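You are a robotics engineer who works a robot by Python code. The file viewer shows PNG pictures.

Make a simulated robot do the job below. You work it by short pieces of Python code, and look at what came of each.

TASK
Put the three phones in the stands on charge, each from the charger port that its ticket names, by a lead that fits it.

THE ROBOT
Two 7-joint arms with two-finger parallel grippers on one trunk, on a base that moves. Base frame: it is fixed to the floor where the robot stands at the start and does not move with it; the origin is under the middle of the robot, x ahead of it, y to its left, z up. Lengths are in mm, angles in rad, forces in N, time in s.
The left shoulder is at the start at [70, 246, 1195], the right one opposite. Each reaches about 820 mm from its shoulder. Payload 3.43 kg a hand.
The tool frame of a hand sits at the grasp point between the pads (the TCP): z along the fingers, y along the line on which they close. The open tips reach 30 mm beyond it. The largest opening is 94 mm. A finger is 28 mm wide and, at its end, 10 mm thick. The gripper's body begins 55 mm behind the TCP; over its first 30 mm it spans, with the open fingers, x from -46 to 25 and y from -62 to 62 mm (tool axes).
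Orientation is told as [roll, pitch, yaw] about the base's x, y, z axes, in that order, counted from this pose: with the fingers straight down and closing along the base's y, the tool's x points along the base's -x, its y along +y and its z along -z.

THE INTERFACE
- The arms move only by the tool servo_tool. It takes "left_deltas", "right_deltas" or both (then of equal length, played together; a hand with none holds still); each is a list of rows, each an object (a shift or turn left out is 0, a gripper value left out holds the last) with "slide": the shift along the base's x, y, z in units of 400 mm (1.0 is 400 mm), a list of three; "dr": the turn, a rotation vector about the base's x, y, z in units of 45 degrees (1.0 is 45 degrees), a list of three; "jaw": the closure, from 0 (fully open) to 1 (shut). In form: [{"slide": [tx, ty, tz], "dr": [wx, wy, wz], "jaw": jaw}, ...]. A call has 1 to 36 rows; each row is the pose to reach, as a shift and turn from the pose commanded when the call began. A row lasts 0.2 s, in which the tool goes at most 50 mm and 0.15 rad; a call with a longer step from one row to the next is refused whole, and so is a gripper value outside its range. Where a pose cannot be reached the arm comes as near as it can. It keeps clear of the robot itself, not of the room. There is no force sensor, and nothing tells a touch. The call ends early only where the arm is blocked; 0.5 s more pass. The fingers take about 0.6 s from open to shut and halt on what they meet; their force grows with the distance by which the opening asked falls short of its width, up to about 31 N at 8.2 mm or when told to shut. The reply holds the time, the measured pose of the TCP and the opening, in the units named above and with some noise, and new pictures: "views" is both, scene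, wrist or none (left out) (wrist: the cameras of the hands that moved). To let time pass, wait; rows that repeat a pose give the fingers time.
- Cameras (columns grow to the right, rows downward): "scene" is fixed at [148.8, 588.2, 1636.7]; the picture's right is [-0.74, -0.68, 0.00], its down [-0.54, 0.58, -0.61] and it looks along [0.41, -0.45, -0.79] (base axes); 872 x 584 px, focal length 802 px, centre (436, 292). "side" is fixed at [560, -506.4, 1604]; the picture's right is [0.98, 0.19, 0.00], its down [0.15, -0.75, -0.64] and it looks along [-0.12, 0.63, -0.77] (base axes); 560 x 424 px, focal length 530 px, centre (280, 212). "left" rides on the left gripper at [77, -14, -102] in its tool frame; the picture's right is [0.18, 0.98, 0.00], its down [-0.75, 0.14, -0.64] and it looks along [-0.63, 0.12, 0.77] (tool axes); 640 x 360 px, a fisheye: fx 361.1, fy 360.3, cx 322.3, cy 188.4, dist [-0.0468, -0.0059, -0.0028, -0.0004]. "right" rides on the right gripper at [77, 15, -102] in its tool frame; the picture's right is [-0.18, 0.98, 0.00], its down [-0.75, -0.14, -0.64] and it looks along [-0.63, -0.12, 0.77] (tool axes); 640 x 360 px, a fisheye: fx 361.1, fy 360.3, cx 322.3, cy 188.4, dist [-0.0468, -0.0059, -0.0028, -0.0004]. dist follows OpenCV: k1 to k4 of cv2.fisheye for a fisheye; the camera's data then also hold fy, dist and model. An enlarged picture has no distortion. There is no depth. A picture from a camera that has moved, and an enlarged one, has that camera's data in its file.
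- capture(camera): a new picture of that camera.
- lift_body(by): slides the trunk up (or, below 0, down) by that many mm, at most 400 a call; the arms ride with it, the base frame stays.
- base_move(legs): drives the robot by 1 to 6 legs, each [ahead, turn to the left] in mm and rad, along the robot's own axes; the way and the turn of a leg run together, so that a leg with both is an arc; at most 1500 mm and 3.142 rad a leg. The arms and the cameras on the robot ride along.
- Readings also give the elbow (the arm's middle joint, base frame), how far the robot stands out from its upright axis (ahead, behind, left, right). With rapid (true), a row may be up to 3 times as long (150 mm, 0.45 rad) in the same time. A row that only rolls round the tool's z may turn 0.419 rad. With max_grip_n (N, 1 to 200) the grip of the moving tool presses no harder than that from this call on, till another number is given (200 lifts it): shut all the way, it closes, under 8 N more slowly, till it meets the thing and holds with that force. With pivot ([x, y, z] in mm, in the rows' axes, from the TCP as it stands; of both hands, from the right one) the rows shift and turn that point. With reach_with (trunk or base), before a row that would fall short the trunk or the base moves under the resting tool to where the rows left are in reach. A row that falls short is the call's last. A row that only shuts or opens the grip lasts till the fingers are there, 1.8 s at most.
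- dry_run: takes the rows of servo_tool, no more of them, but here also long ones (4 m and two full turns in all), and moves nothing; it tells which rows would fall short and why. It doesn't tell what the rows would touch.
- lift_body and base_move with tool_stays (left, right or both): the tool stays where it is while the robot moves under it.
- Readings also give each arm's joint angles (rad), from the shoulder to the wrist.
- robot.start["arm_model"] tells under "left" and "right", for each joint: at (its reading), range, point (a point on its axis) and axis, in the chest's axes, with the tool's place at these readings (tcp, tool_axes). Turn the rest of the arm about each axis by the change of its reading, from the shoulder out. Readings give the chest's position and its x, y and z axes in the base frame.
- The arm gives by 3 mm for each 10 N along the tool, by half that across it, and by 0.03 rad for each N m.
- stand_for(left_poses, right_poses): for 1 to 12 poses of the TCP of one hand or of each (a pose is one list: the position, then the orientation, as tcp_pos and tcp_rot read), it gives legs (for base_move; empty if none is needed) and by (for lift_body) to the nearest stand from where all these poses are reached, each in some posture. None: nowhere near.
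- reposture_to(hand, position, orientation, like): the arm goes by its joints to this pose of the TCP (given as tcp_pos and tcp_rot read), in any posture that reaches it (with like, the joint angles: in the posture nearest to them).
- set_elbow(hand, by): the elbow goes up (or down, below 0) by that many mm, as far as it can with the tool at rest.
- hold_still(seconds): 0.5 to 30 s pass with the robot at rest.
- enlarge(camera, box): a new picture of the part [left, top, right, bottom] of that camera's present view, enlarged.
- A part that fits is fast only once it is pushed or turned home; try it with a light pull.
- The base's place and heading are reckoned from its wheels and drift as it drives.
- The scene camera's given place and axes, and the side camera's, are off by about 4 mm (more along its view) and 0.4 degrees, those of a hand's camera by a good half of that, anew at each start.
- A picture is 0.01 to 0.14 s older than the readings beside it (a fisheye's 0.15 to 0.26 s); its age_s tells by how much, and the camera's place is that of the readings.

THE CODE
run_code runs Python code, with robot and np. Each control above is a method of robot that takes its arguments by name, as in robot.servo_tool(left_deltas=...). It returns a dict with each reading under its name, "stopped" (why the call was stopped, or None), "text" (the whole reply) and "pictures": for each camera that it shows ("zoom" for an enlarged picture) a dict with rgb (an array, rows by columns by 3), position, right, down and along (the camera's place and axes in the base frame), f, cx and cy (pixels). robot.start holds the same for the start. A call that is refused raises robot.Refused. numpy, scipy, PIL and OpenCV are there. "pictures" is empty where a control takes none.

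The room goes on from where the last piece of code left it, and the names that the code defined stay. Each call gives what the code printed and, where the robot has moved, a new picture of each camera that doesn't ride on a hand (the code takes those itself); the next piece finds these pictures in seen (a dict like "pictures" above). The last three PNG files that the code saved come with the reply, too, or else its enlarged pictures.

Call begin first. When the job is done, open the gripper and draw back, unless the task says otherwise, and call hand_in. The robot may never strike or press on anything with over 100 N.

Request:
begin()

```text
The code runs in /workdir/runs/start0.
time_s: 0.0
left_tcp_pos: [560.1, 176.5, 1203.0]
left_tcp_rot: [-0.001, 0.0, 0.001]
left_finger_gap: 93.9
left_joint angles: [2.595, 0.164, 0.414, 1.304, 0.152, -1.66, 0.852]
left_elbow: [242.6, 282.4, 1427.8]
right_tcp_pos: [385.7, -176.5, 1170.7]
right_tcp_rot: [0.0, -0.002, 0.001]
right_finger_gap: 93.8
right_joint angles: [2.843, 0.712, 0.707, 2.105, -0.265, -1.62, 1.367]
right_elbow: [158.9, -423.4, 1411.0]
trunk travel left (down, up): [-775.0, 65.0]
robot x, y, heading: [-1.7, -0.0, -0.002]
stands out: [620.0, 272.0, 350.0, 498.0]
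chest position: [0.3, -0.2, 1194.7]
chest axes: [[1.0, 0.0, -0.0001], [0.0, 1.0, 0.0], [0.0001, 0.0, 1.0]]
at 0 s; pictures: scene, side
```

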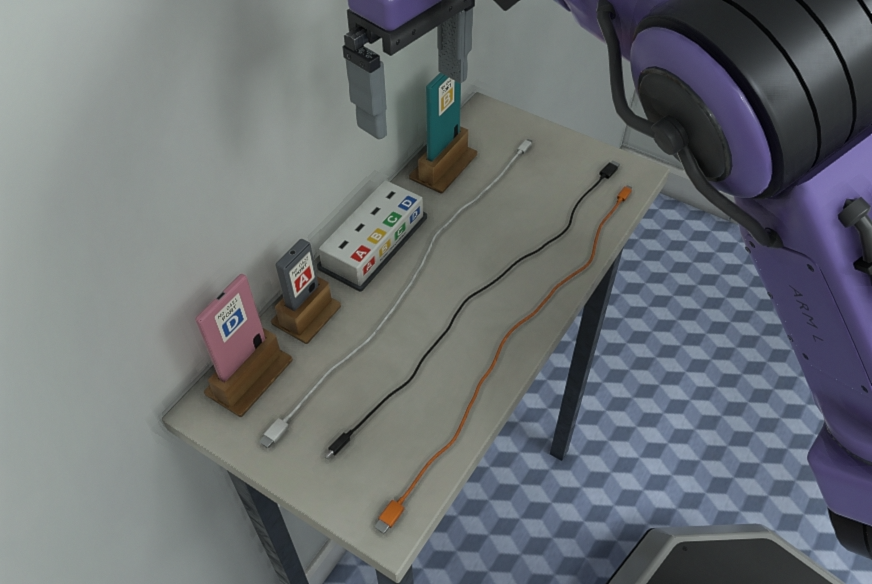

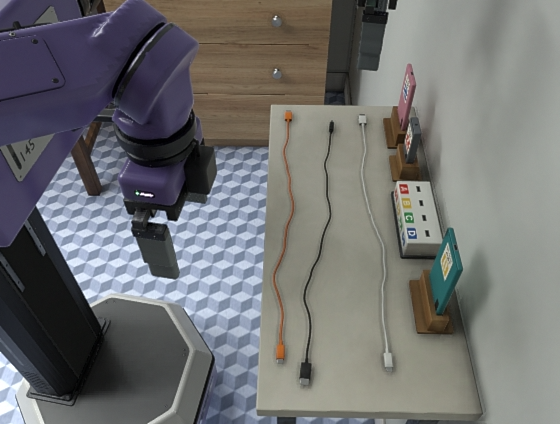

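```python
import numpy as np, json
from PIL import Image
print(robot.start.keys())
print(robot.start["arm_model"])
def save(p,name):
    Image.fromarray(np.asarray(p['rgb']).astype(np.uint8)).save(name)
r=robot.enlarge(camera="scene",box=[180,220,360,420]); save(r['pictures']['zoom'],'a.png')
print({k:v for k,v in r['pictures']['zoom'].items() if k!='rgb'}, r['pictures']['zoom']['rgb'].shape)
r=robot.enlarge(camera="scene",box=[300,50,500,300]); save(r['pictures']['zoom'],'b.png')
r=robot.enlarge(camera="scene",box=[240,400,440,550]); save(r['pictures']['zoom'],'c.png')
print(r['text'])
```

```text
dict_keys(['stopped', 'text', 'time_s', 'left_tcp_pos', 'left_tcp_rot', 'left_finger_gap', 'left_joint angles', 'left_elbow', 'right_tcp_pos', 'right_tcp_rot', 'right_finger_gap', 'right_joint angles', 'right_elbow', 'trunk travel left (down, up)', 'robot x, y, heading', 'stands out', 'chest position', 'chest axes', 'pictures', 'arm_model'])
{'left': {'at': [2.59478, 0.16336, 0.41277, 1.30411, 0.15132, -1.65911, 0.85224], 'range': [[-1.15192, 2.96706], [-0.40143, 2.56563], [-2.56563, 2.56563], [0.03491, 2.51327], [-2.86234, 2.86234], [-2.86234, 2.86234], [-3.00197, 3.00197]], 'point': [[69.8, 177.1, 0.1], [69.8, 246.3, 0.1], [114.4, 260.5, 73.3], [242.6, 281.7, 231.6], [349.6, 253.2, 239.4], [559.5, 176.0, 197.7], [559.5, 176.0, 142.7]], 'axis': [[0.0, -1.0, 0.0], [-0.8542, 0.0, 0.5199], [-0.513, -0.1627, -0.8428], [0.2653, 0.9038, -0.3359], [-0.9227, 0.339, 0.1835], [-0.6521, -0.57, 0.4999], [-0.0005, 0.0002, 1.0]], 'slides': [False, False, False, False, False, False, False], 'tcp': [559.6, 176.0, 7.7], 'tool_axes': [[-1.0, -0.0001, -0.0005], [0.0, 1.0, -0.0002], [0.0005, -0.0002, -1.0]]}, 'right': {'at': [2.84401, 0.71175, 0.70686, 2.10539, -0.26546, -1.61984, 1.36677], 'range':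 [[-1.15192, 2.96706], [-0.40143, 2.56563], [-2.56563, 2.56563], [0.03491, 2.51327], [-2.86234, 2.86234], [-2.86234, 2.86234], [-3.00197, 3.00197]], 'point': [[69.8, -177.0, 0.1], [69.8, -246.2, 0.1], [89.1, -303.0, 63.0], [159.4, -420.8, 215.1], [244.2, -349.1, 213.7], [385.1, -177.2, 165.5], [385.2, -177.1, 110.5]], 'axis': [[0.0, -1.0, 0.0], [0.9561, 0.0, -0.2931], [0.222, -0.6531, 0.724], [-0.4753, 0.5758, 0.6652], [0.6195, 0.7559, -0.2118], [0.8489, -0.1738, -0.4992], [0.0014, 0.0011, -1.0]], 'slides': [False, False, False, False, False, False, False], 'tcp': [385.4, -177.0, -24.5], 'tool_axes': [[-1.0, -0.0013, -0.0014], [-0.0013, 1.0, 0.0011], [0.0014, 0.0011, -1.0]]}}
{'position': array([ 148.8,  588.2, 1636.7]), 'right': array([-0.7351, -0.678 ,  0.    ]), 'down': array([-0.5368,  0.582 , -0.6109]), 'along': array([ 0.4142, -0.4491, -0.7917]), 'f': 2342.6, 'cx': 920.7, 'cy': 210.2, 'age_s': 0.081} (584, 872, 3)
3.89 times; it has an f, cx and cy of its own
at 0 s; pictures: a.png, b.png, c.png
```

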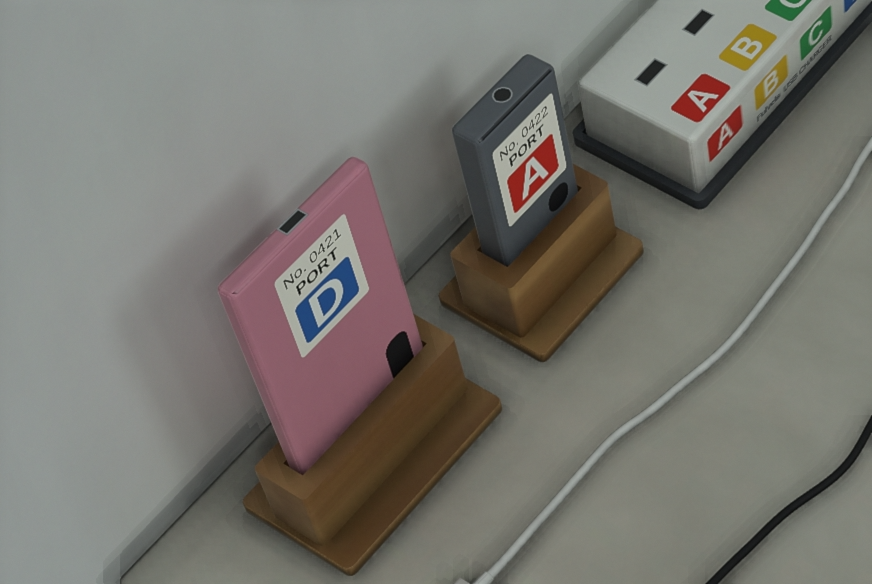

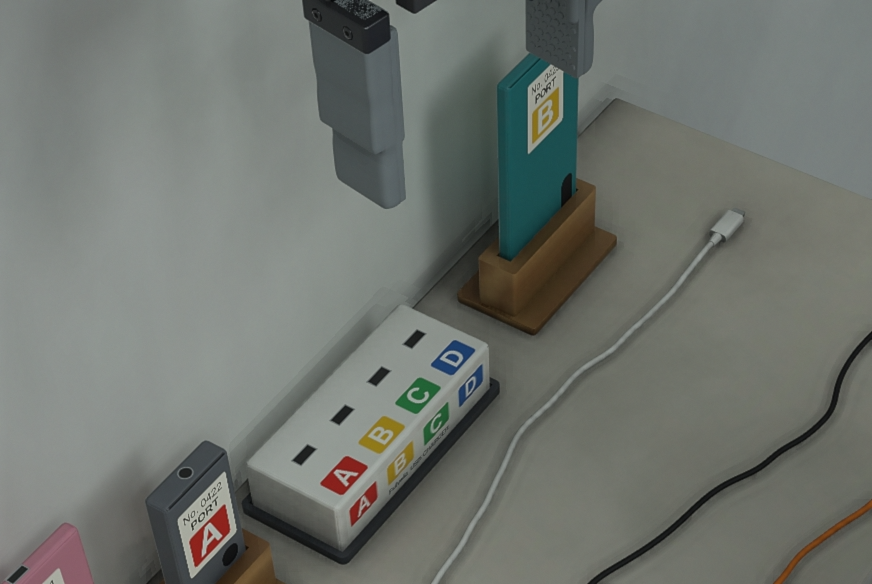

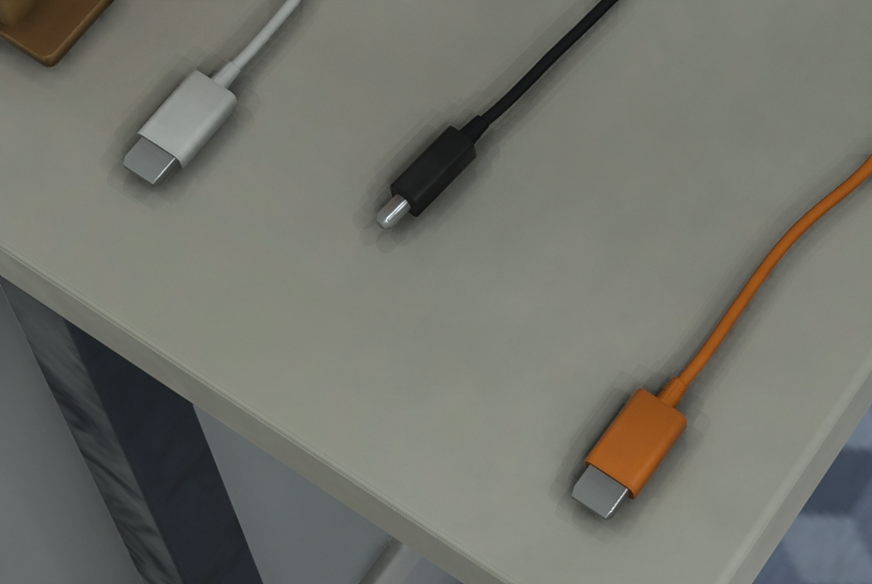

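```python
r=robot.enlarge(camera="scene",box=[500,125,650,225]); save(r['pictures']['zoom'],'a.png')
r=robot.enlarge(camera="side",box=[260,315,420,415]); save(r['pictures']['zoom'],'b.png')
r=robot.enlarge(camera="side",box=[370,160,490,340]); save(r['pictures']['zoom'],'c.png')
for c in ['scene','side']:
    print({k:v for k,v in robot.start['pictures'][c].items() if k!='rgb'})
```

```text
{'position': array([ 148.8,  588.2, 1636.7]), 'right': array([-0.7351, -0.678 ,  0.    ]), 'down': array([-0.5368,  0.582 , -0.6109]), 'along': array([ 0.4142, -0.4491, -0.7917]), 'f': 802.3, 'cx': 436.0, 'cy': 292.0, 'age_s': 0.081}
{'position': array([ 560. , -506.4, 1604. ]), 'right': array([0.9817, 0.1905, 0.    ]), 'down': array([ 0.1464, -0.7542, -0.6402]), 'along': array([-0.122 ,  0.6285, -0.7682]), 'f': 530.0, 'cx': 280.0, 'cy': 212.0, 'age_s': 0.08}
at 0 s; pictures: a.png, b.png, c.png
```

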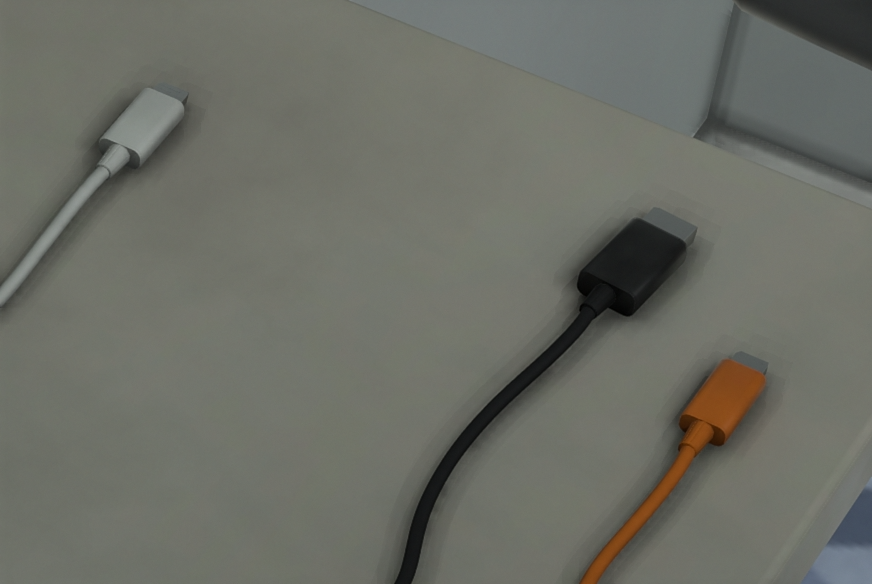

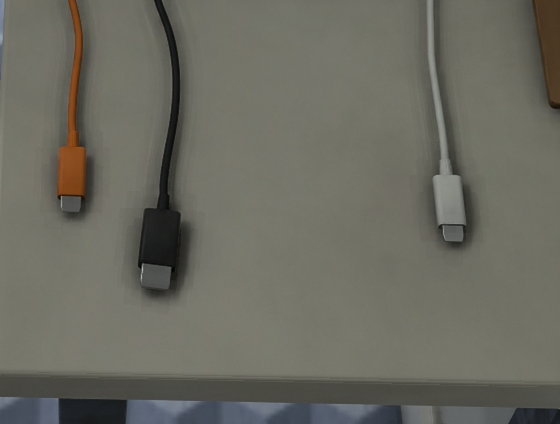

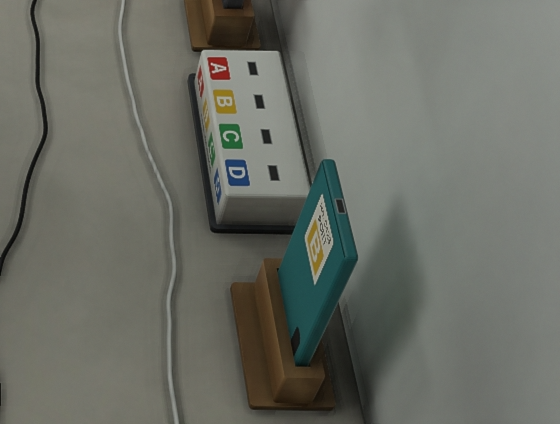

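```python
import cv2
from scipy.spatial.transform import Rotation as Rot
np.set_printoptions(precision=2,suppress=True,linewidth=160)
def ray(p,u,v):
    if 'dist' in p and p.get('dist') is not None:
        K=np.array([[p['f'],0,p['cx']],[0,p.get('fy',p['f']),p['cy']],[0,0,1.]])
        x,y=cv2.fisheye.undistortPoints(np.array([[[u,v]]],float),K,np.array(p['dist'],float))[0,0]
    else:
        x=(u-p['cx'])/p['f'];y=(v-p['cy'])/p['f']
    d=np.array(p['right'])*x+np.array(p['down'])*y+np.array(p['along'])
    return np.array(p['position'],float),d/np.linalg.norm(d)
def tri(*obs):
    A=np.zeros((3,3));b=np.zeros(3);rs=[]
    for p,u,v in obs:
        o,d=ray(p,u,v);M=np.eye(3)-np.outer(d,d);A+=M;b+=M@o;rs.append((o,M))
    X=np.linalg.solve(A,b)
    return X,np.array([np.linalg.norm(M@(X-o)) for o,M in rs])
def onz(p,u,v,z):
    o,d=ray(p,u,v);return o+d*(z-o[2])/d[2]
def proj(p,X):
    d=np.array(X,float)-np.array(p['position'])
    c=np.array([d@p['right'],d@p['down'],d@p['along']])
    if 'dist' in p and p.get('dist') is not None:
        K=np.array([[p['f'],0,p['cx']],[0,p.get('fy',p['f']),p['cy']],[0,0,1.]])
        return cv2.fisheye.distortPoints(np.array([[c[:2]/c[2]]]),K,np.array(p['dist'],float))[0,0]
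    return np.array([p['cx']+p['f']*c[0]/c[2],p['cy']+p['f']*c[1]/c[2]])
S=robot.start['pictures']['scene'];D=robot.start['pictures']['side']
pts={'tab corner near left':((398,573),(271,105)),'tab near right':((668,168),(257,410)),'tab far right':((477,93),(481,415)),
'whiteA':((274,432),(362,118)),'blackBarrel':((339,443),(331,126)),'orangeA':((391,514),(288,116)),
'whiteC':((524,147),(388,360)),'blackA':((608,171),(305,371)),'orangeC':((625,194),(280,351)),
'portA':((343,244),(421,189)),'portD':((391,194),(427,223)),'pink':((221,296),(411,70))}
for k,(a,b) in pts.items(): print(k,*tri((S,*a),(D,*b)))
r=robot.capture(camera='left'); save(r['pictures']['left'],'a.png'); print({k:v for k,v in r['pictures']['left'].items() if k!='rgb'})
r=robot.capture(camera='right'); save(r['pictures']['right'],'b.png')
r=robot.enlarge(camera="side",box=[340,50,460,180]); save(r['pictures']['zoom'],'c.png')
```

```text
tab corner near left [357.31 420.32 841.47] [2.19 2.19]
tab near right [ 475.22 -250.49  840.66] [1.6 1.6]
tab far right [ 788.81 -196.24  837.41] [2.99 2.99]
whiteA [562.37 404.16 849.52] [2.46 2.46]
blackBarrel [499.89 365.2  849.98] [2.17 2.17]
orangeA [403.04 383.36 847.31] [2.11 2.11]
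whiteC [ 652.37 -141.88  845.23] [3.11 3.11]
blackA [ 532.75 -182.6   845.76] [2.32 2.32]
orangeC [ 489.44 -159.44  847.27] [3.2 3.2]
portA [685.01 183.76 882.67] [4.73 4.73]
portD [692.87  91.32 897.6 ] [6.09 6.09]
pink [ 639.41  377.   1001.09] [3.27 3.27]
{'position': array([ 481.5,  162. , 1304.8]), 'right': array([-0.19,  0.98, -0.  ]), 'down': array([0.75, 0.14, 0.64]), 'along': array([ 0.63,  0.12, -0.77]), 'f': 361.1, 'cx': 322.3, 'cy': 188.4, 'fy': 360.3, 'dist': array([-0.05, -0.01, -0.  , -0.  ]), 'model': 'fisheye', 'age_s': 0.164}
at 0 s; pictures: a.png, b.png, c.png
```

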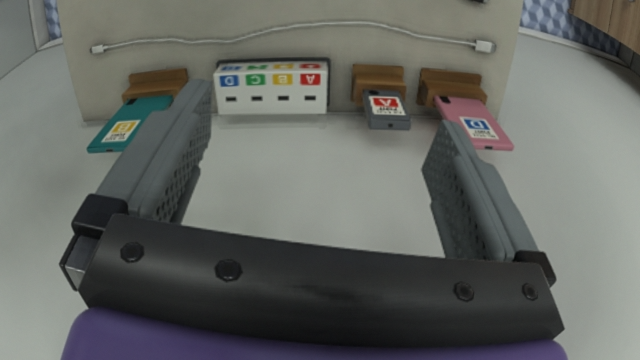

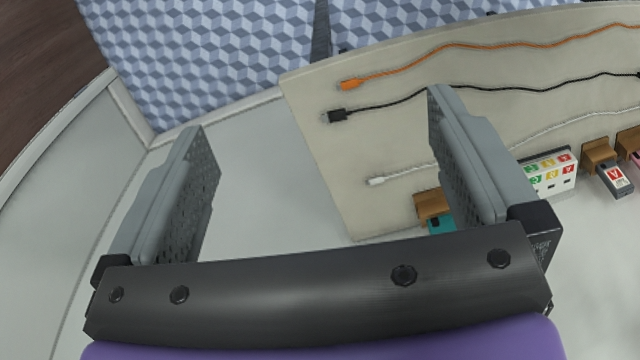

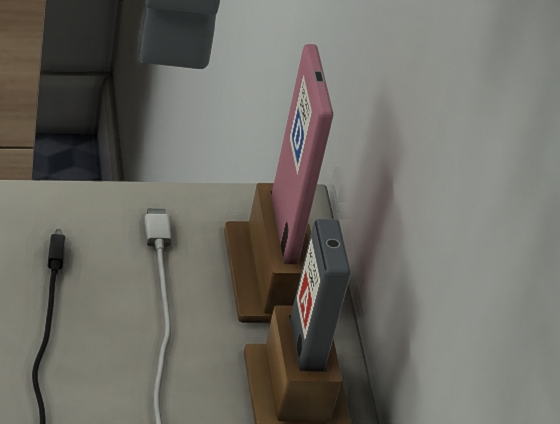

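```python
R0=np.diag([-1.,1,-1])
def Rrpy(r): return Rot.from_euler('xyz',r).as_matrix()@R0
def rpy(R): return Rot.from_matrix(R@R0.T).as_euler('xyz')
def Rx(a): return Rot.from_euler('x',a,degrees=True).as_matrix()
def Ry(a): return Rot.from_euler('y',a,degrees=True).as_matrix()
def Rz(a): return Rot.from_euler('z',a,degrees=True).as_matrix()
last=robot.start
cmd={h:[np.array(robot.start[h+'_tcp_pos'],float),Rrpy(robot.start[h+'_tcp_rot'])] for h in ['left','right']}
def meas(h,r=None):
    r=r or last
    return np.array(r[h+'_tcp_pos'],float),Rrpy(r[h+'_tcp_rot'])
def resync(h):
    cmd[h]=list(meas(h))
def path(h,wps,step=40,astep=0.12,start=None):
    p0,Ra=start or cmd[h]; out=[]
    for p,R in wps:
        p=np.array(p,float); R=Ra if R is None else R
        rv=Rot.from_matrix(R@Ra.T).as_rotvec()
        n=max(1,int(np.ceil(max(np.linalg.norm(p-p0)/step,np.linalg.norm(rv)/astep))))
        for i in range(1,n+1):
            out.append((p0+(p-p0)*i/n,Rot.from_rotvec(rv*i/n).as_matrix()@Ra))
        p0,Ra=p,R
    return out
def torows(h,poses,jaw=None):
    p0,Ra=cmd[h];rows=[]
    for p,R in poses:
        d={'slide':((p-p0)/400).tolist(),'dr':(Rot.from_matrix(R@Ra.T).as_rotvec()/(np.pi/4)).tolist()}
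        if jaw is not None: d['jaw']=float(jaw)
        rows.append(d)
    return rows
def status(h):
    p,R=meas(h)
    print(h,'t',last['time_s'],'pos',p,'err',p-cmd[h][0],'roterr',np.degrees(Rot.from_matrix(R@cmd[h][1].T).as_rotvec()),'gap',last[h+'_finger_gap'],'q',np.array(last[h+'_joint angles']),'elbow',last[h+'_elbow'])
def run(h,poses,jaw=None,quiet=False,**kw):
    global last
    while poses:
        # keep relative turn below ~170 deg per call
        n=0
        for p,R in poses[:36]:
            if Rot.from_matrix(R@cmd[h][1].T).magnitude()>2.8: break
            n+=1
        ch,poses=poses[:n],poses[n:]
        last=robot.servo_tool(**{h+'_deltas':torows(h,ch,jaw)},**kw)
        cmd[h]=[ch[-1][0].copy(),ch[-1][1].copy()]
        if last['stopped']:
            print('STOPPED',last['stopped']);print(last['text']);status(h);resync(h);return False
    if not quiet: status(h)
    return True
def go(h,p,R=None,jaw=None,step=40,astep=0.12,**kw):
    return run(h,path(h,[(p,R)],step,astep),jaw,**kw)
def dry(h,wps):
    ps=path(h,wps,step=120,astep=0.4)
    r=robot.dry_run(**{h+'_deltas':torows(h,ps)})
    print(r['text']);return r
def cap(c,name=None):
    global last
    r=robot.capture(camera=c);p=r['pictures'][c]
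    if name: save(p,name)
    return p
def zoom(c,box,name=None):
    r=robot.enlarge(camera=c,box=[int(round(b)) for b in box]);p=r['pictures']['zoom']
    if name: save(p,name)
    return p
z1=zoom('left',[205,50,335,125],'a.png')
z2=zoom('left',[345,60,525,160],'b.png')
z3=zoom('left',[60,85,190,160],'c.png')
print({k:v for k,v in z1.items() if k!='rgb'})
print(robot.capture(camera='left').keys())
```

```text
{'position': array([ 481.5,  162. , 1304.8]), 'right': array([-0.19,  0.98, -0.  ]), 'down': array([0.75, 0.14, 0.64]), 'along': array([ 0.63,  0.12, -0.77]), 'f': 1607.7, 'cx': 579.5, 'cy': 806.1, 'age_s': 0.164}
dict_keys(['stopped', 'text', 'taken', 'pictures'])
at 0 s; pictures: a.png, b.png, c.png
```

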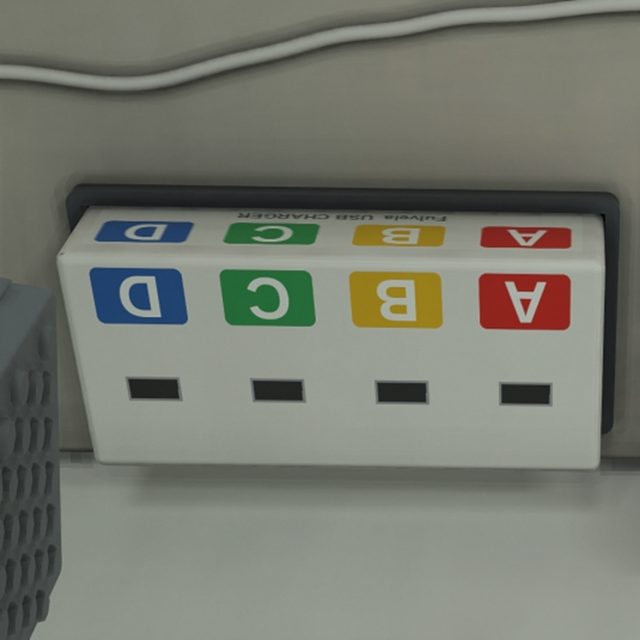

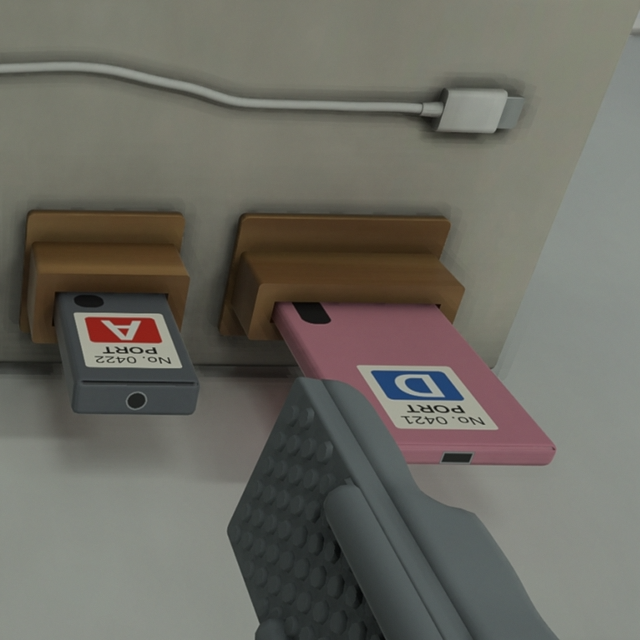

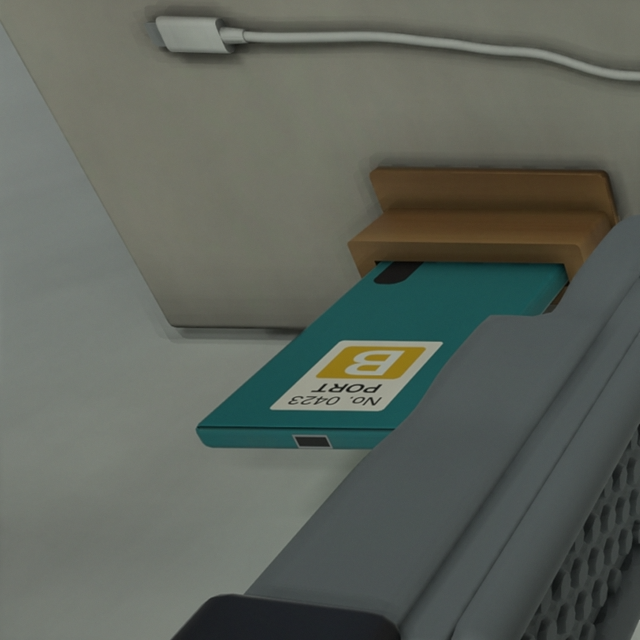

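```python
def zat(c,X,half=None,name=None,base=None):
    b=base or (cap(c))
    u,v=proj(b,X)
    H,W=b['rgb'].shape[:2]
    if half is None: hw,hh=W/12,H/12
    else: hw=hh=half
    if c in('left','right') and half is None: hw=hh=50
    box=[max(0,u-hw),max(0,v-hh),min(W,u+hw),min(H,v+hh)]
    return zoom(c,box,name)
def mosaic(ps,name,cols=2,size=None):
    ims=[np.asarray(p['rgb'] if isinstance(p,dict) else p).astype(np.uint8) for p in ps]
    h=max(i.shape[0] for i in ims);w=max(i.shape[1] for i in ims)
    rows=(len(ims)+cols-1)//cols
    M=np.zeros((rows*h,cols*w,3),np.uint8)
    for k,i in enumerate(ims): M[(k//cols)*h:(k//cols)*h+i.shape[0],(k%cols)*w:(k%cols)*w+i.shape[1]]=i
    Image.fromarray(M).save(name)
def darkblob(p,uv,rad=40,thr=None,amin=30):
    g=np.asarray(p['rgb']).astype(float).mean(2)
    u,v=int(uv[0]),int(uv[1])
    y0,x0=max(0,v-rad),max(0,u-rad)
    w=cv2.GaussianBlur(g[y0:v+rad,x0:u+rad],(0,0),0.8)
    t=thr or (w.min()+0.35*(np.median(w)-w.min()))
    n,lab,st,ce=cv2.connectedComponentsWithStats((w<t).astype(np.uint8))
    c=[(np.hypot(ce[i][0]+x0-uv[0],ce[i][1]+y0-uv[1]),i) for i in range(1,n) if st[i,4]>amin]
    i=min(c)[1]
    return ce[i]+[x0,y0],st[i,4]
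zs=zoom("scene",[300,50,500,300]); zs2=zoom("scene",[180,220,360,420]); zd=zoom("side",[370,160,490,340]); zd2=zoom("side",[340,50,460,180])
ob={'A':[(zs,304,455),(zd,252,68),(z1,525,393)],'B':[(zs,342,414),(zd,259,101),(z1,401,392)],'C':[(zs,379,376),(zd,266,136),(z1,277,390)],'D':[(zs,414,339),(zd,273,172),(z1,153,388)],
'pink':[(zs2,292,221),(zd2,319,76),(z2,456,457)],'grey':[(zs2,502,94),(zd2,333,243),(z2,136,400)],'teal':[(zd,340,206),(z3,312,441)]}
P={}
for k,o in ob.items():
    X,e=tri(*o);P[k]=X;print(k,X,e, tri(o[0],o[-1])[0], tri(o[-2],o[-1])[0])
print('wall/table edge', onz(z1,70,455,840), onz(z1,620,462,840), onz(z3,172,326,840), onz(z2,495,368,840))
```

```text
A [681.61 184.15 882.94] [3.12 2.73 0.43] [680.89 183.55 881.61] [682.82 184.39 884.  ]
B [687.58 150.07 883.5 ] [3.11 2.85 0.47] [687.32 149.16 881.32] [688.68 150.15 884.88]
C [693.4  116.13 883.31] [3.33 3.04 0.81] [694.08 114.49 879.45] [694.44 115.98 885.23]
D [699.05  82.48 883.6 ] [3.33 3.06 1.27] [701.31  79.57 877.23] [699.86  82.02 886.14]
pink [642.45 376.53 996.95] [3.13 2.56 2.36] [639.29 376.23 999.87] [645.54 382.85 992.23]
grey [660.77 272.04 960.01] [3.17 2.45 1.33] [658.15 272.03 961.97] [662.81 274.28 958.5 ]
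teal [ 714.51  -38.02 1010.45] [1.26 1.26] [ 714.51  -38.02 1010.45] [ 714.51  -38.02 1010.45]
wall/table edge [750.31  47.31 840.  ] [720.22 220.06 840.  ] [ 791.69 -202.27  840.  ] [673.11 482.9  840.  ]
at 0 s; pictures: 016_zoom.png, 017_zoom.png, 018_zoom.png
```

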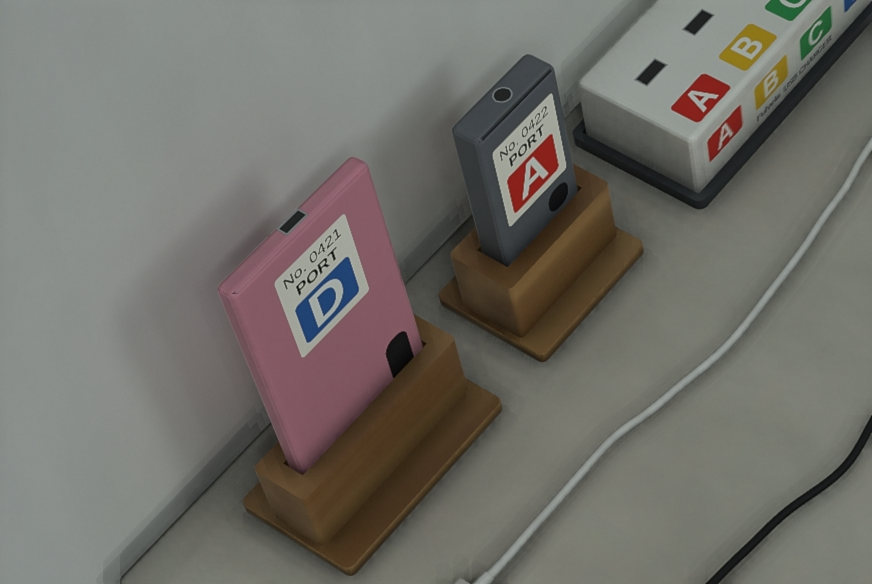

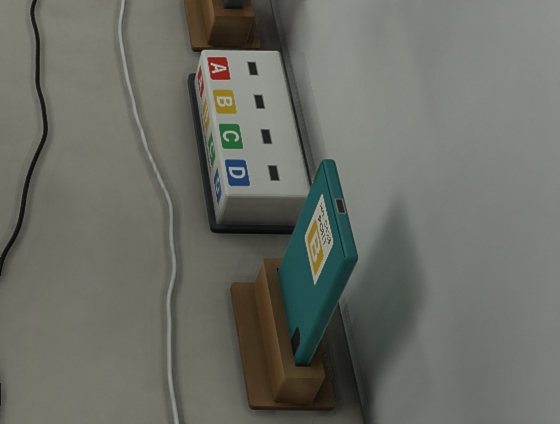

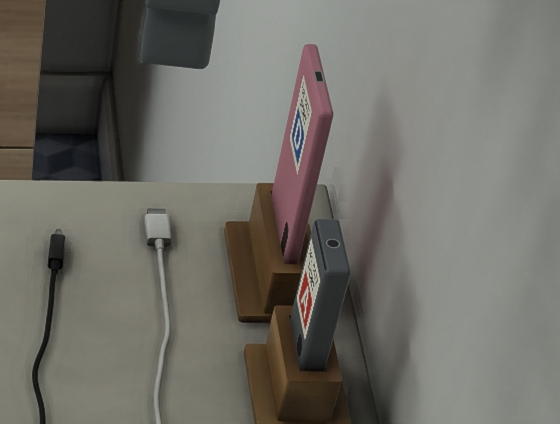

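```python
import time
YAW=9.8
RT=Rz(YAW)
def T(u,v,z): return RT@np.array([u,v,z],float)
def Ti(X): return RT.T@np.array(X,float)
def Rt(pitch,yaw=0): return Rz(YAW+yaw)@Ry(-pitch)@R0
for k in P: print(k,Ti(P[k]))
dry('left',[(T(610,20,1060),Rt(10)),(T(640,20,990),Rt(45))])
t0=time.time()
go('left',T(610,20,1060),Rt(10))
print(time.time()-t0)
b=cap('left','a.png')
z=zat('left',P['B'],name='b.png',base=b)
print(time.time()-t0, z['f'])
print(last['text'])
```

```text
A [703.01  65.44 882.94]
B [703.09  30.85 883.5 ]
C [703.05  -3.59 883.31]
D [702.89 -37.71 883.6 ]
pink [697.17 261.69 996.95]
grey [697.44 155.6  960.01]
teal [ 697.61 -159.08 1010.45]
every row is in reach
left t 1.4 pos [ 597.3  124.1 1060.4] err [-0.39  0.56  0.4 ] roterr [ 0.13  0.23 -0.03] gap 93.9 q [ 2.42 -0.03  0.33  1.41 -0.06 -1.05  0.91] elbow [284.3, 224.6, 1397.2]
1.2755391597747803
5.669734954833984 2103.5
time_s: 1.4
left_tcp_pos: [597.3, 124.1, 1060.4]
left_tcp_rot: [0.003, -0.171, 0.17]
left_finger_gap: 93.9
left_joint angles: [2.419, -0.033, 0.332, 1.414, -0.061, -1.049, 0.909]
left_elbow: [284.3, 224.6, 1397.2]
right_tcp_pos: [385.9, -176.4, 1170.5]
right_tcp_rot: [0.0, -0.002, 0.001]
right_finger_gap: 93.8
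right_joint angles: [2.843, 0.712, 0.707, 2.105, -0.265, -1.62, 1.367]
right_elbow: [158.9, -423.4, 1411.0]
left joints allow a turn about the tool's z of: [4.538, -1.571]
trunk travel left (down, up): [-775.0, 65.0]
robot x, y, heading: [-1.7, -0.0, -0.002]
stands out: [634.0, 272.0, 309.0, 498.0]
chest position: [0.3, -0.2, 1194.7]
chest axes: [[1.0, 0.0, -0.0001], [0.0, 1.0, 0.0], [0.0001, 0.0, 1.0]]
at 1 s; pictures: scene, side, a.png, b.png
```

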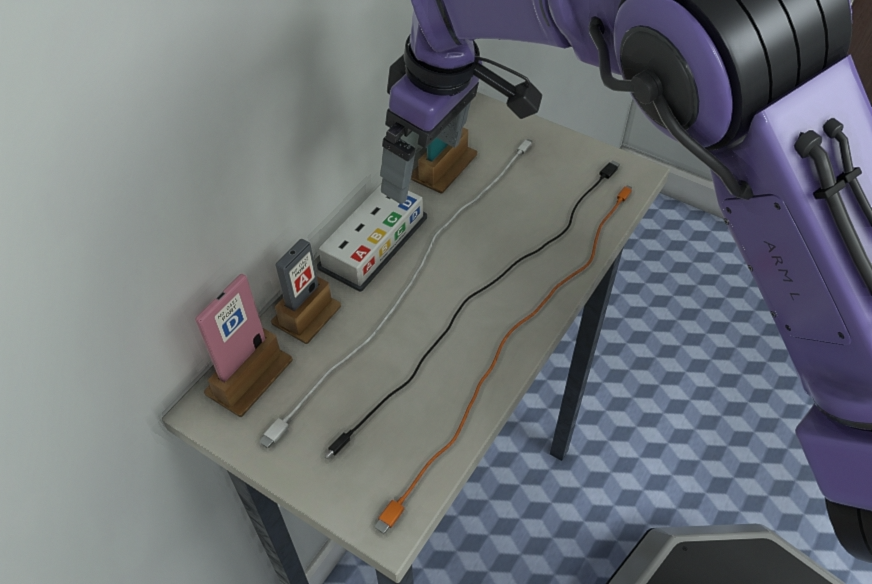

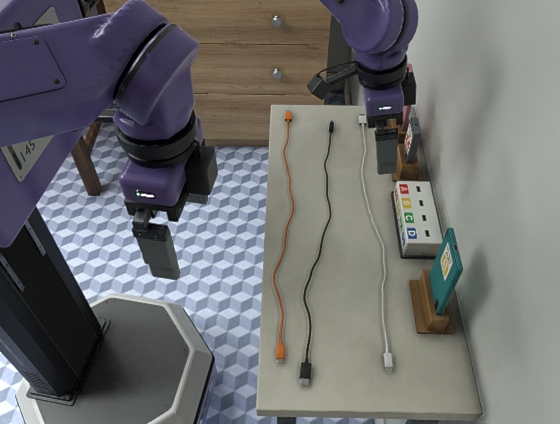

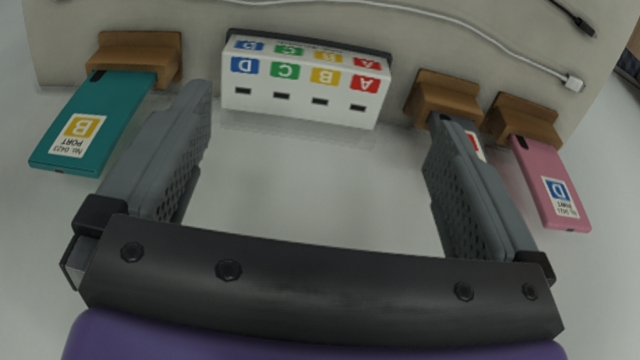

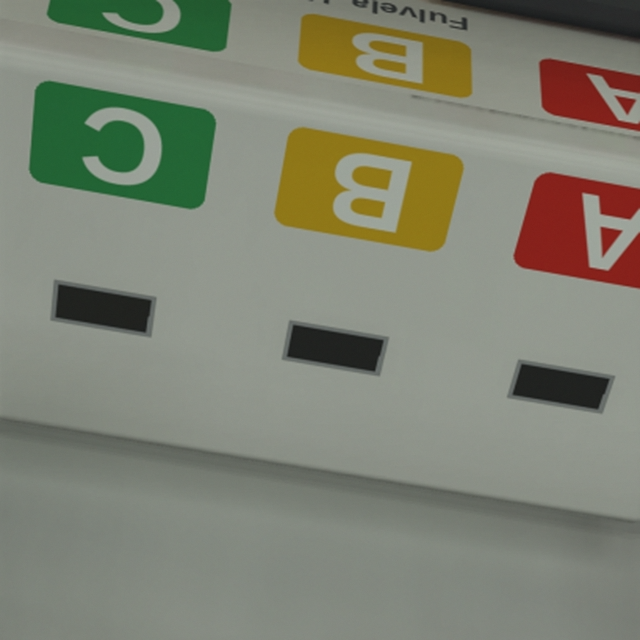

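```python
OBS=[]  # (cam, pic(without rgb), name, uv, tcp pose)
PICS=[]
def lite(p): return {k:v for k,v in p.items() if k!='rgb'}
def survey(h,names):
    b=cap(h);outs=[]
    for grp in names:
        uv=np.array([proj(b,P[k]) for k in grp]);c=uv.mean(0);half=max(50,np.abs(uv-c).max()+30)
        if not(20<c[0]<620 and 10<c[1]<230): print(grp,'out',c);continue
        z=zoom(h,[max(0,c[0]-half),max(0,c[1]-half),min(640,c[0]+half),min(360,c[1]+half)])
        im=np.asarray(z['rgb']).astype(np.uint8).copy()
        for k in grp:
            q=proj(z,P[k])
            try:
                d,a=darkblob(z,q,rad=int(z['f']*14/np.linalg.norm(P[k]-z['position'])))
                OBS.append(dict(cam=h,pic=lite(z),name=k,uv=d,meas=meas(h),cmd=(cmd[h][0].copy(),cmd[h][1].copy()),idx=len(PICS)))
                cv2.circle(im,(int(d[0]),int(d[1])),3,(255,0,0),-1)
            except Exception as e: print(k,'fail',e)
            cv2.circle(im,(int(q[0]),int(q[1])),3,(0,255,0),-1)
        cv2.putText(im,str(len(PICS)),(10,40),0,1.2,(255,0,0),2)
        PICS.append(z);outs.append(cv2.resize(im,(400,400)))
    return outs
CH=['A','B','C','D']
o=survey('left',[CH,['teal'],['pink']])
go('left',T(640,15,1000),Rt(0,-10)); o+=survey('left',[CH,['teal'],['grey']])
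go('left',T(640,15,960),Rt(25,-10)); o+=survey('left',[CH])
go('left',T(640,30,960),Rt(45,0)); o+=survey('left',[CH])
mosaic(o,'a.png',cols=4)
zat('side',cmd['left'][0]+[-60,0,40],half=90,name='b.png')
```

```text
left t 2.7 pos [ 628.9  122.9 1000.7] err [ 0.79 -0.82  0.7 ] roterr [ 0.17  0.29 -0.03] gap 93.9 q [ 2.09 -0.02  0.38  1.04  0.01 -1.31  0.74] elbow [333.9, 229.1, 1315.6]
['teal'] out [ 36.45 262.88]
left t 4.1 pos [626.7 122.7 961. ] err [-1.41 -1.02  1.  ] roterr [ 0.1  -0.15  0.25] gap 93.9 q [ 2.27 -0.14  0.21  1.51 -0.39 -0.42  0.76] elbow [308.7, 197.7, 1356.1]
left t 6.3 pos [624.7 138.8 959.8] err [-0.85  0.3  -0.2 ] roterr [-0.11 -0.05 -0.12] gap 93.9 q [ 2.25 -0.04  0.33  1.72 -1.88 -0.59  2.37] elbow [314.5, 221.8, 1354.1]
at 6 s; pictures: scene, side, a.png, b.png
```

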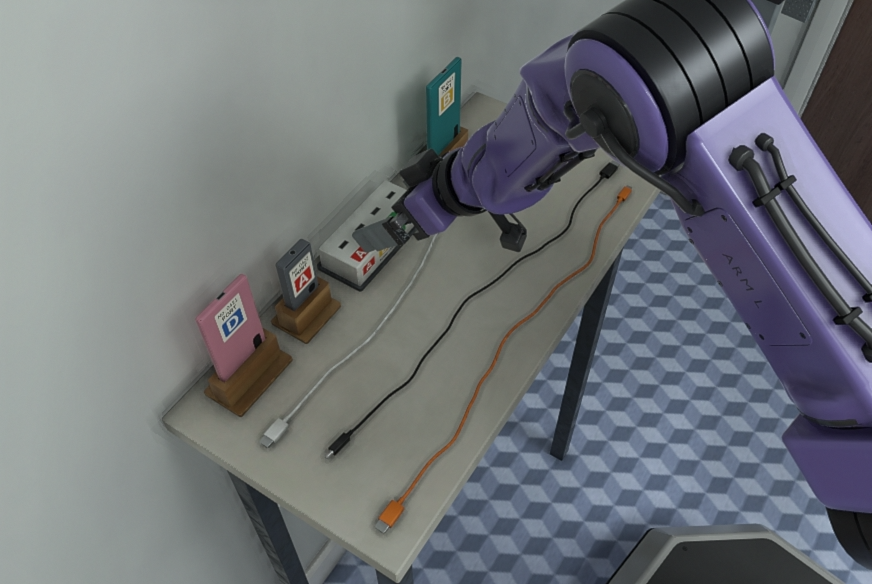

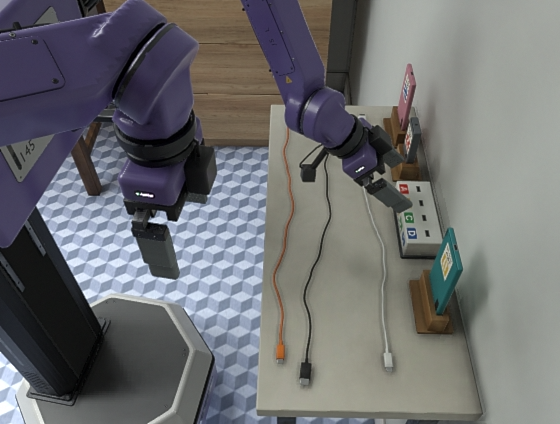

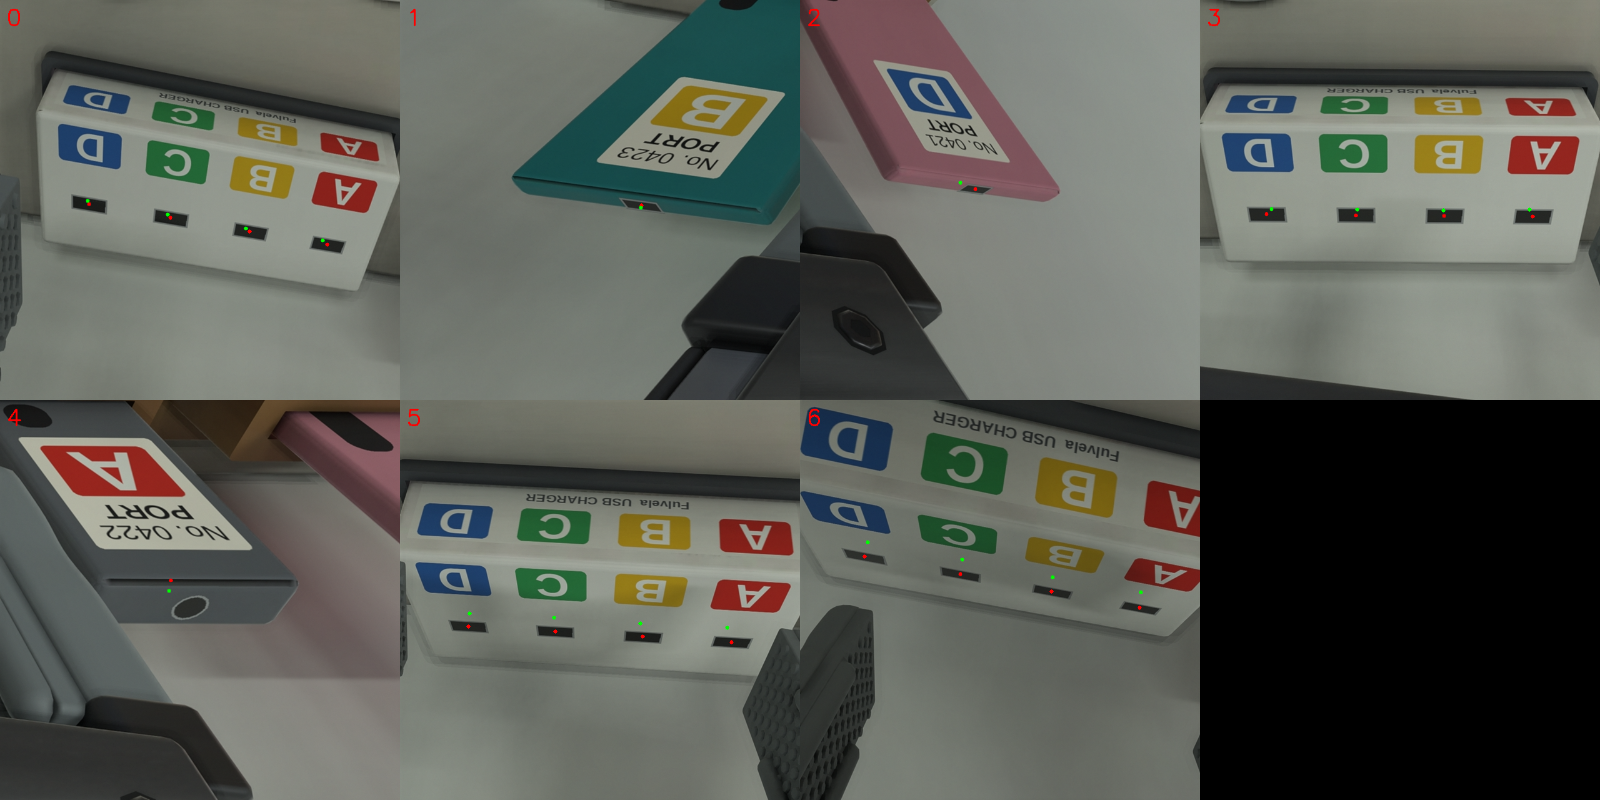

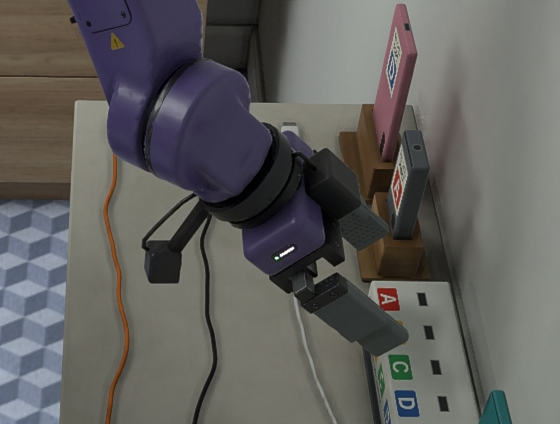

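```python
OBS=[o for o in OBS if not(o['name']=='grey' and o['idx']==4)]
np.set_printoptions(precision=3,suppress=True,linewidth=170)
for i in range(5):
    last=robot.hold_still(seconds=0.5); p=cap('left')
    print(last['left_tcp_pos'],last['left_tcp_rot'],last['left_joint angles'],p['position'],repr(p['along'].tolist()))
print(robot.capture(camera='left')['taken'])
```

```text
[624.8, 138.9, 960.1] [-0.001, -0.784, 0.172] [2.257, -0.044, 0.333, 1.719, -1.88, -0.593, 2.372] [503.  102.6 979. ] [0.9544, 0.282, -0.0979]
[624.8, 138.9, 960.1] [-0.001, -0.784, 0.172] [2.257, -0.042, 0.333, 1.717, -1.878, -0.593, 2.372] [503.  102.7 979. ] [0.9543, 0.2822, -0.098]
[624.8, 138.9, 960.0] [-0.001, -0.784, 0.172] [2.257, -0.042, 0.333, 1.717, -1.878, -0.593, 2.372] [503.  102.7 979. ] [0.9543, 0.2822, -0.0981]
[624.8, 139.0, 960.0] [-0.001, -0.784, 0.172] [2.257, -0.044, 0.333, 1.717, -1.878, -0.593, 2.372] [503.  102.7 979. ] [0.9543, 0.2822, -0.0981]
[624.8, 139.0, 960.0] [-0.001, -0.784, 0.172] [2.257, -0.044, 0.333, 1.717, -1.878, -0.593, 2.372] [503.  102.7 979. ] [0.9543, 0.2821, -0.098]
at 9 s; pictures: scene, side
```

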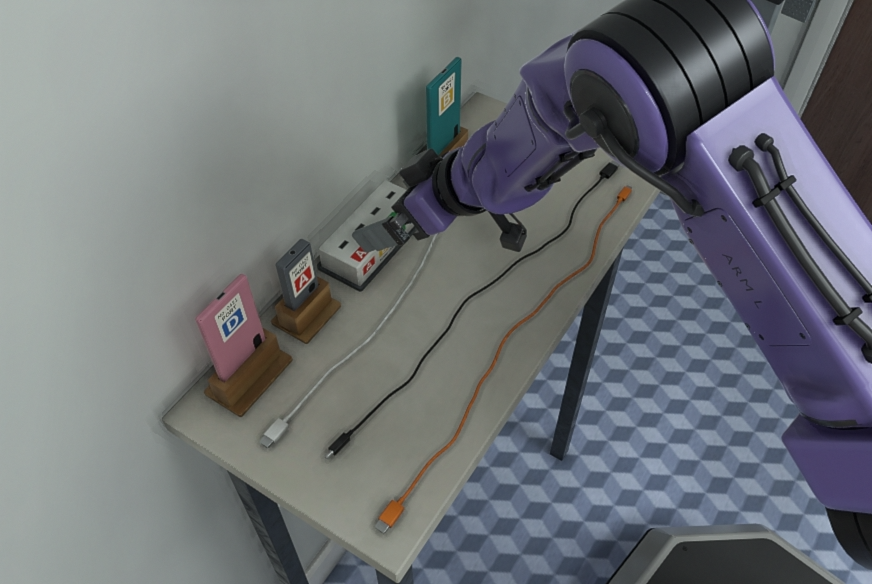

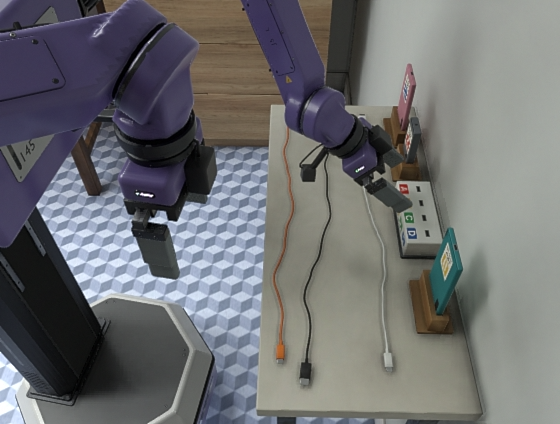

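```python
def hold(s=0.5):
    global last
    last=robot.hold_still(seconds=s)
def survey(h,names):
    hold()
    b=cap(h);outs=[]
    for grp in names:
        uv=np.array([proj(b,P[k]) for k in grp]);c=uv.mean(0);half=max(50,np.abs(uv-c).max()+30)
        if not(20<c[0]<620 and 10<c[1]<230): print(grp,'out',c);continue
        z=zoom(h,[max(0,c[0]-half),max(0,c[1]-half),min(640,c[0]+half),min(360,c[1]+half)])
        im=np.asarray(z['rgb']).astype(np.uint8).copy()
        for k in grp:
            q=proj(z,P[k])
            try:
                d,a=darkblob(z,q,rad=int(z['f']*12/np.linalg.norm(P[k]-z['position'])))
                OBS.append(dict(cam=h,pic=lite(z),name=k,uv=d,meas=meas(h),cmd=(cmd[h][0].copy(),cmd[h][1].copy()),idx=len(PICS)))
                cv2.circle(im,(int(d[0]),int(d[1])),3,(255,0,0),-1)
            except Exception as e: print(k,'fail',e)
            cv2.circle(im,(int(q[0]),int(q[1])),3,(0,255,0),-1)
        cv2.putText(im,str(len(PICS)),(10,40),0,1.2,(255,0,0),2)
        PICS.append(z);outs.append(cv2.resize(im,(400,400)))
    return outs
for k in 'ABCD': P[k]=P[k]+[0,0,3]
P['grey']=P['grey']+[2,2,2]; P['pink']=P['pink']+[2,3,0]
o=survey('left',[CH])
go('left',T(620,60,1000),Rt(20,-30)); o+=survey('left',[CH])
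go('left',T(640,60,1060),Rt(0,-20)); o+=survey('left',[CH,['grey']])
go('left',T(650,170,1080),Rt(5,-10)); o+=survey('left',[CH,['grey'],['pink']])
go('left',T(660,260,1070),Rt(10,-10)); o+=survey('left',[['grey'],['pink']])
go('left',T(630,260,1060),Rt(40,0)); o+=survey('left',[['pink']])
go('left',T(630,160,1030),Rt(40,0)); o+=survey('left',[['grey']])
mosaic(o,'a.png',cols=4)
```

```text
left t 11.1 pos [601.2 163.9 999.5] err [ 0.46  -0.754 -0.5  ] roterr [-0.097 -0.265  0.204] gap 93.9 q [ 2.224  0.447  0.614  1.625 -0.887 -0.805  0.674] elbow [299.0, 356.9, 1334.7]
left t 13.0 pos [ 619.9  167.3 1060.3] err [-0.548 -0.759  0.3  ] roterr [0.03  0.169 0.173] gap 93.9 q [ 2.135  0.258  0.689  1.133 -0.293 -1.517  0.754] elbow [323.8, 300.8, 1326.2]
left t 14.7 pos [ 610.1  276.8 1080.5] err [-1.48  -1.356  0.5  ] roterr [ 0.057 -0.042 -0.196] gap 93.9 q [ 2.285  0.52   0.595  1.321 -0.44  -1.415  0.782] elbow [278.8, 377.4, 1348.7]
left t 16.4 pos [ 605.9  365.8 1072.5] err [-0.215 -2.744  2.5  ] roterr [ 0.17   0.087 -0.171] gap 93.9 q [ 2.347  0.712  0.518  1.372 -0.578 -1.321  0.632] elbow [250.0, 424.7, 1333.7]
left t 18.5 pos [ 575.5  362.5 1060.7] err [-1.053 -0.938  0.7  ] roterr [-0.011  0.064 -0.06 ] gap 93.9 q [ 2.707  0.81   0.168  1.963 -1.609 -0.663  1.381] elbow [181.6, 454.5, 1369.5]
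left t 20.2 pos [ 593.8  263.2 1028.9] err [ 0.227 -1.697 -1.1  ] roterr [ 0.056  0.192 -0.158] gap 93.9 q [ 2.47   0.564  0.372  1.939 -1.723 -0.71   1.775] elbow [248.7, 392.7, 1374.1]
at 21 s; pictures: scene, side, a.png
```

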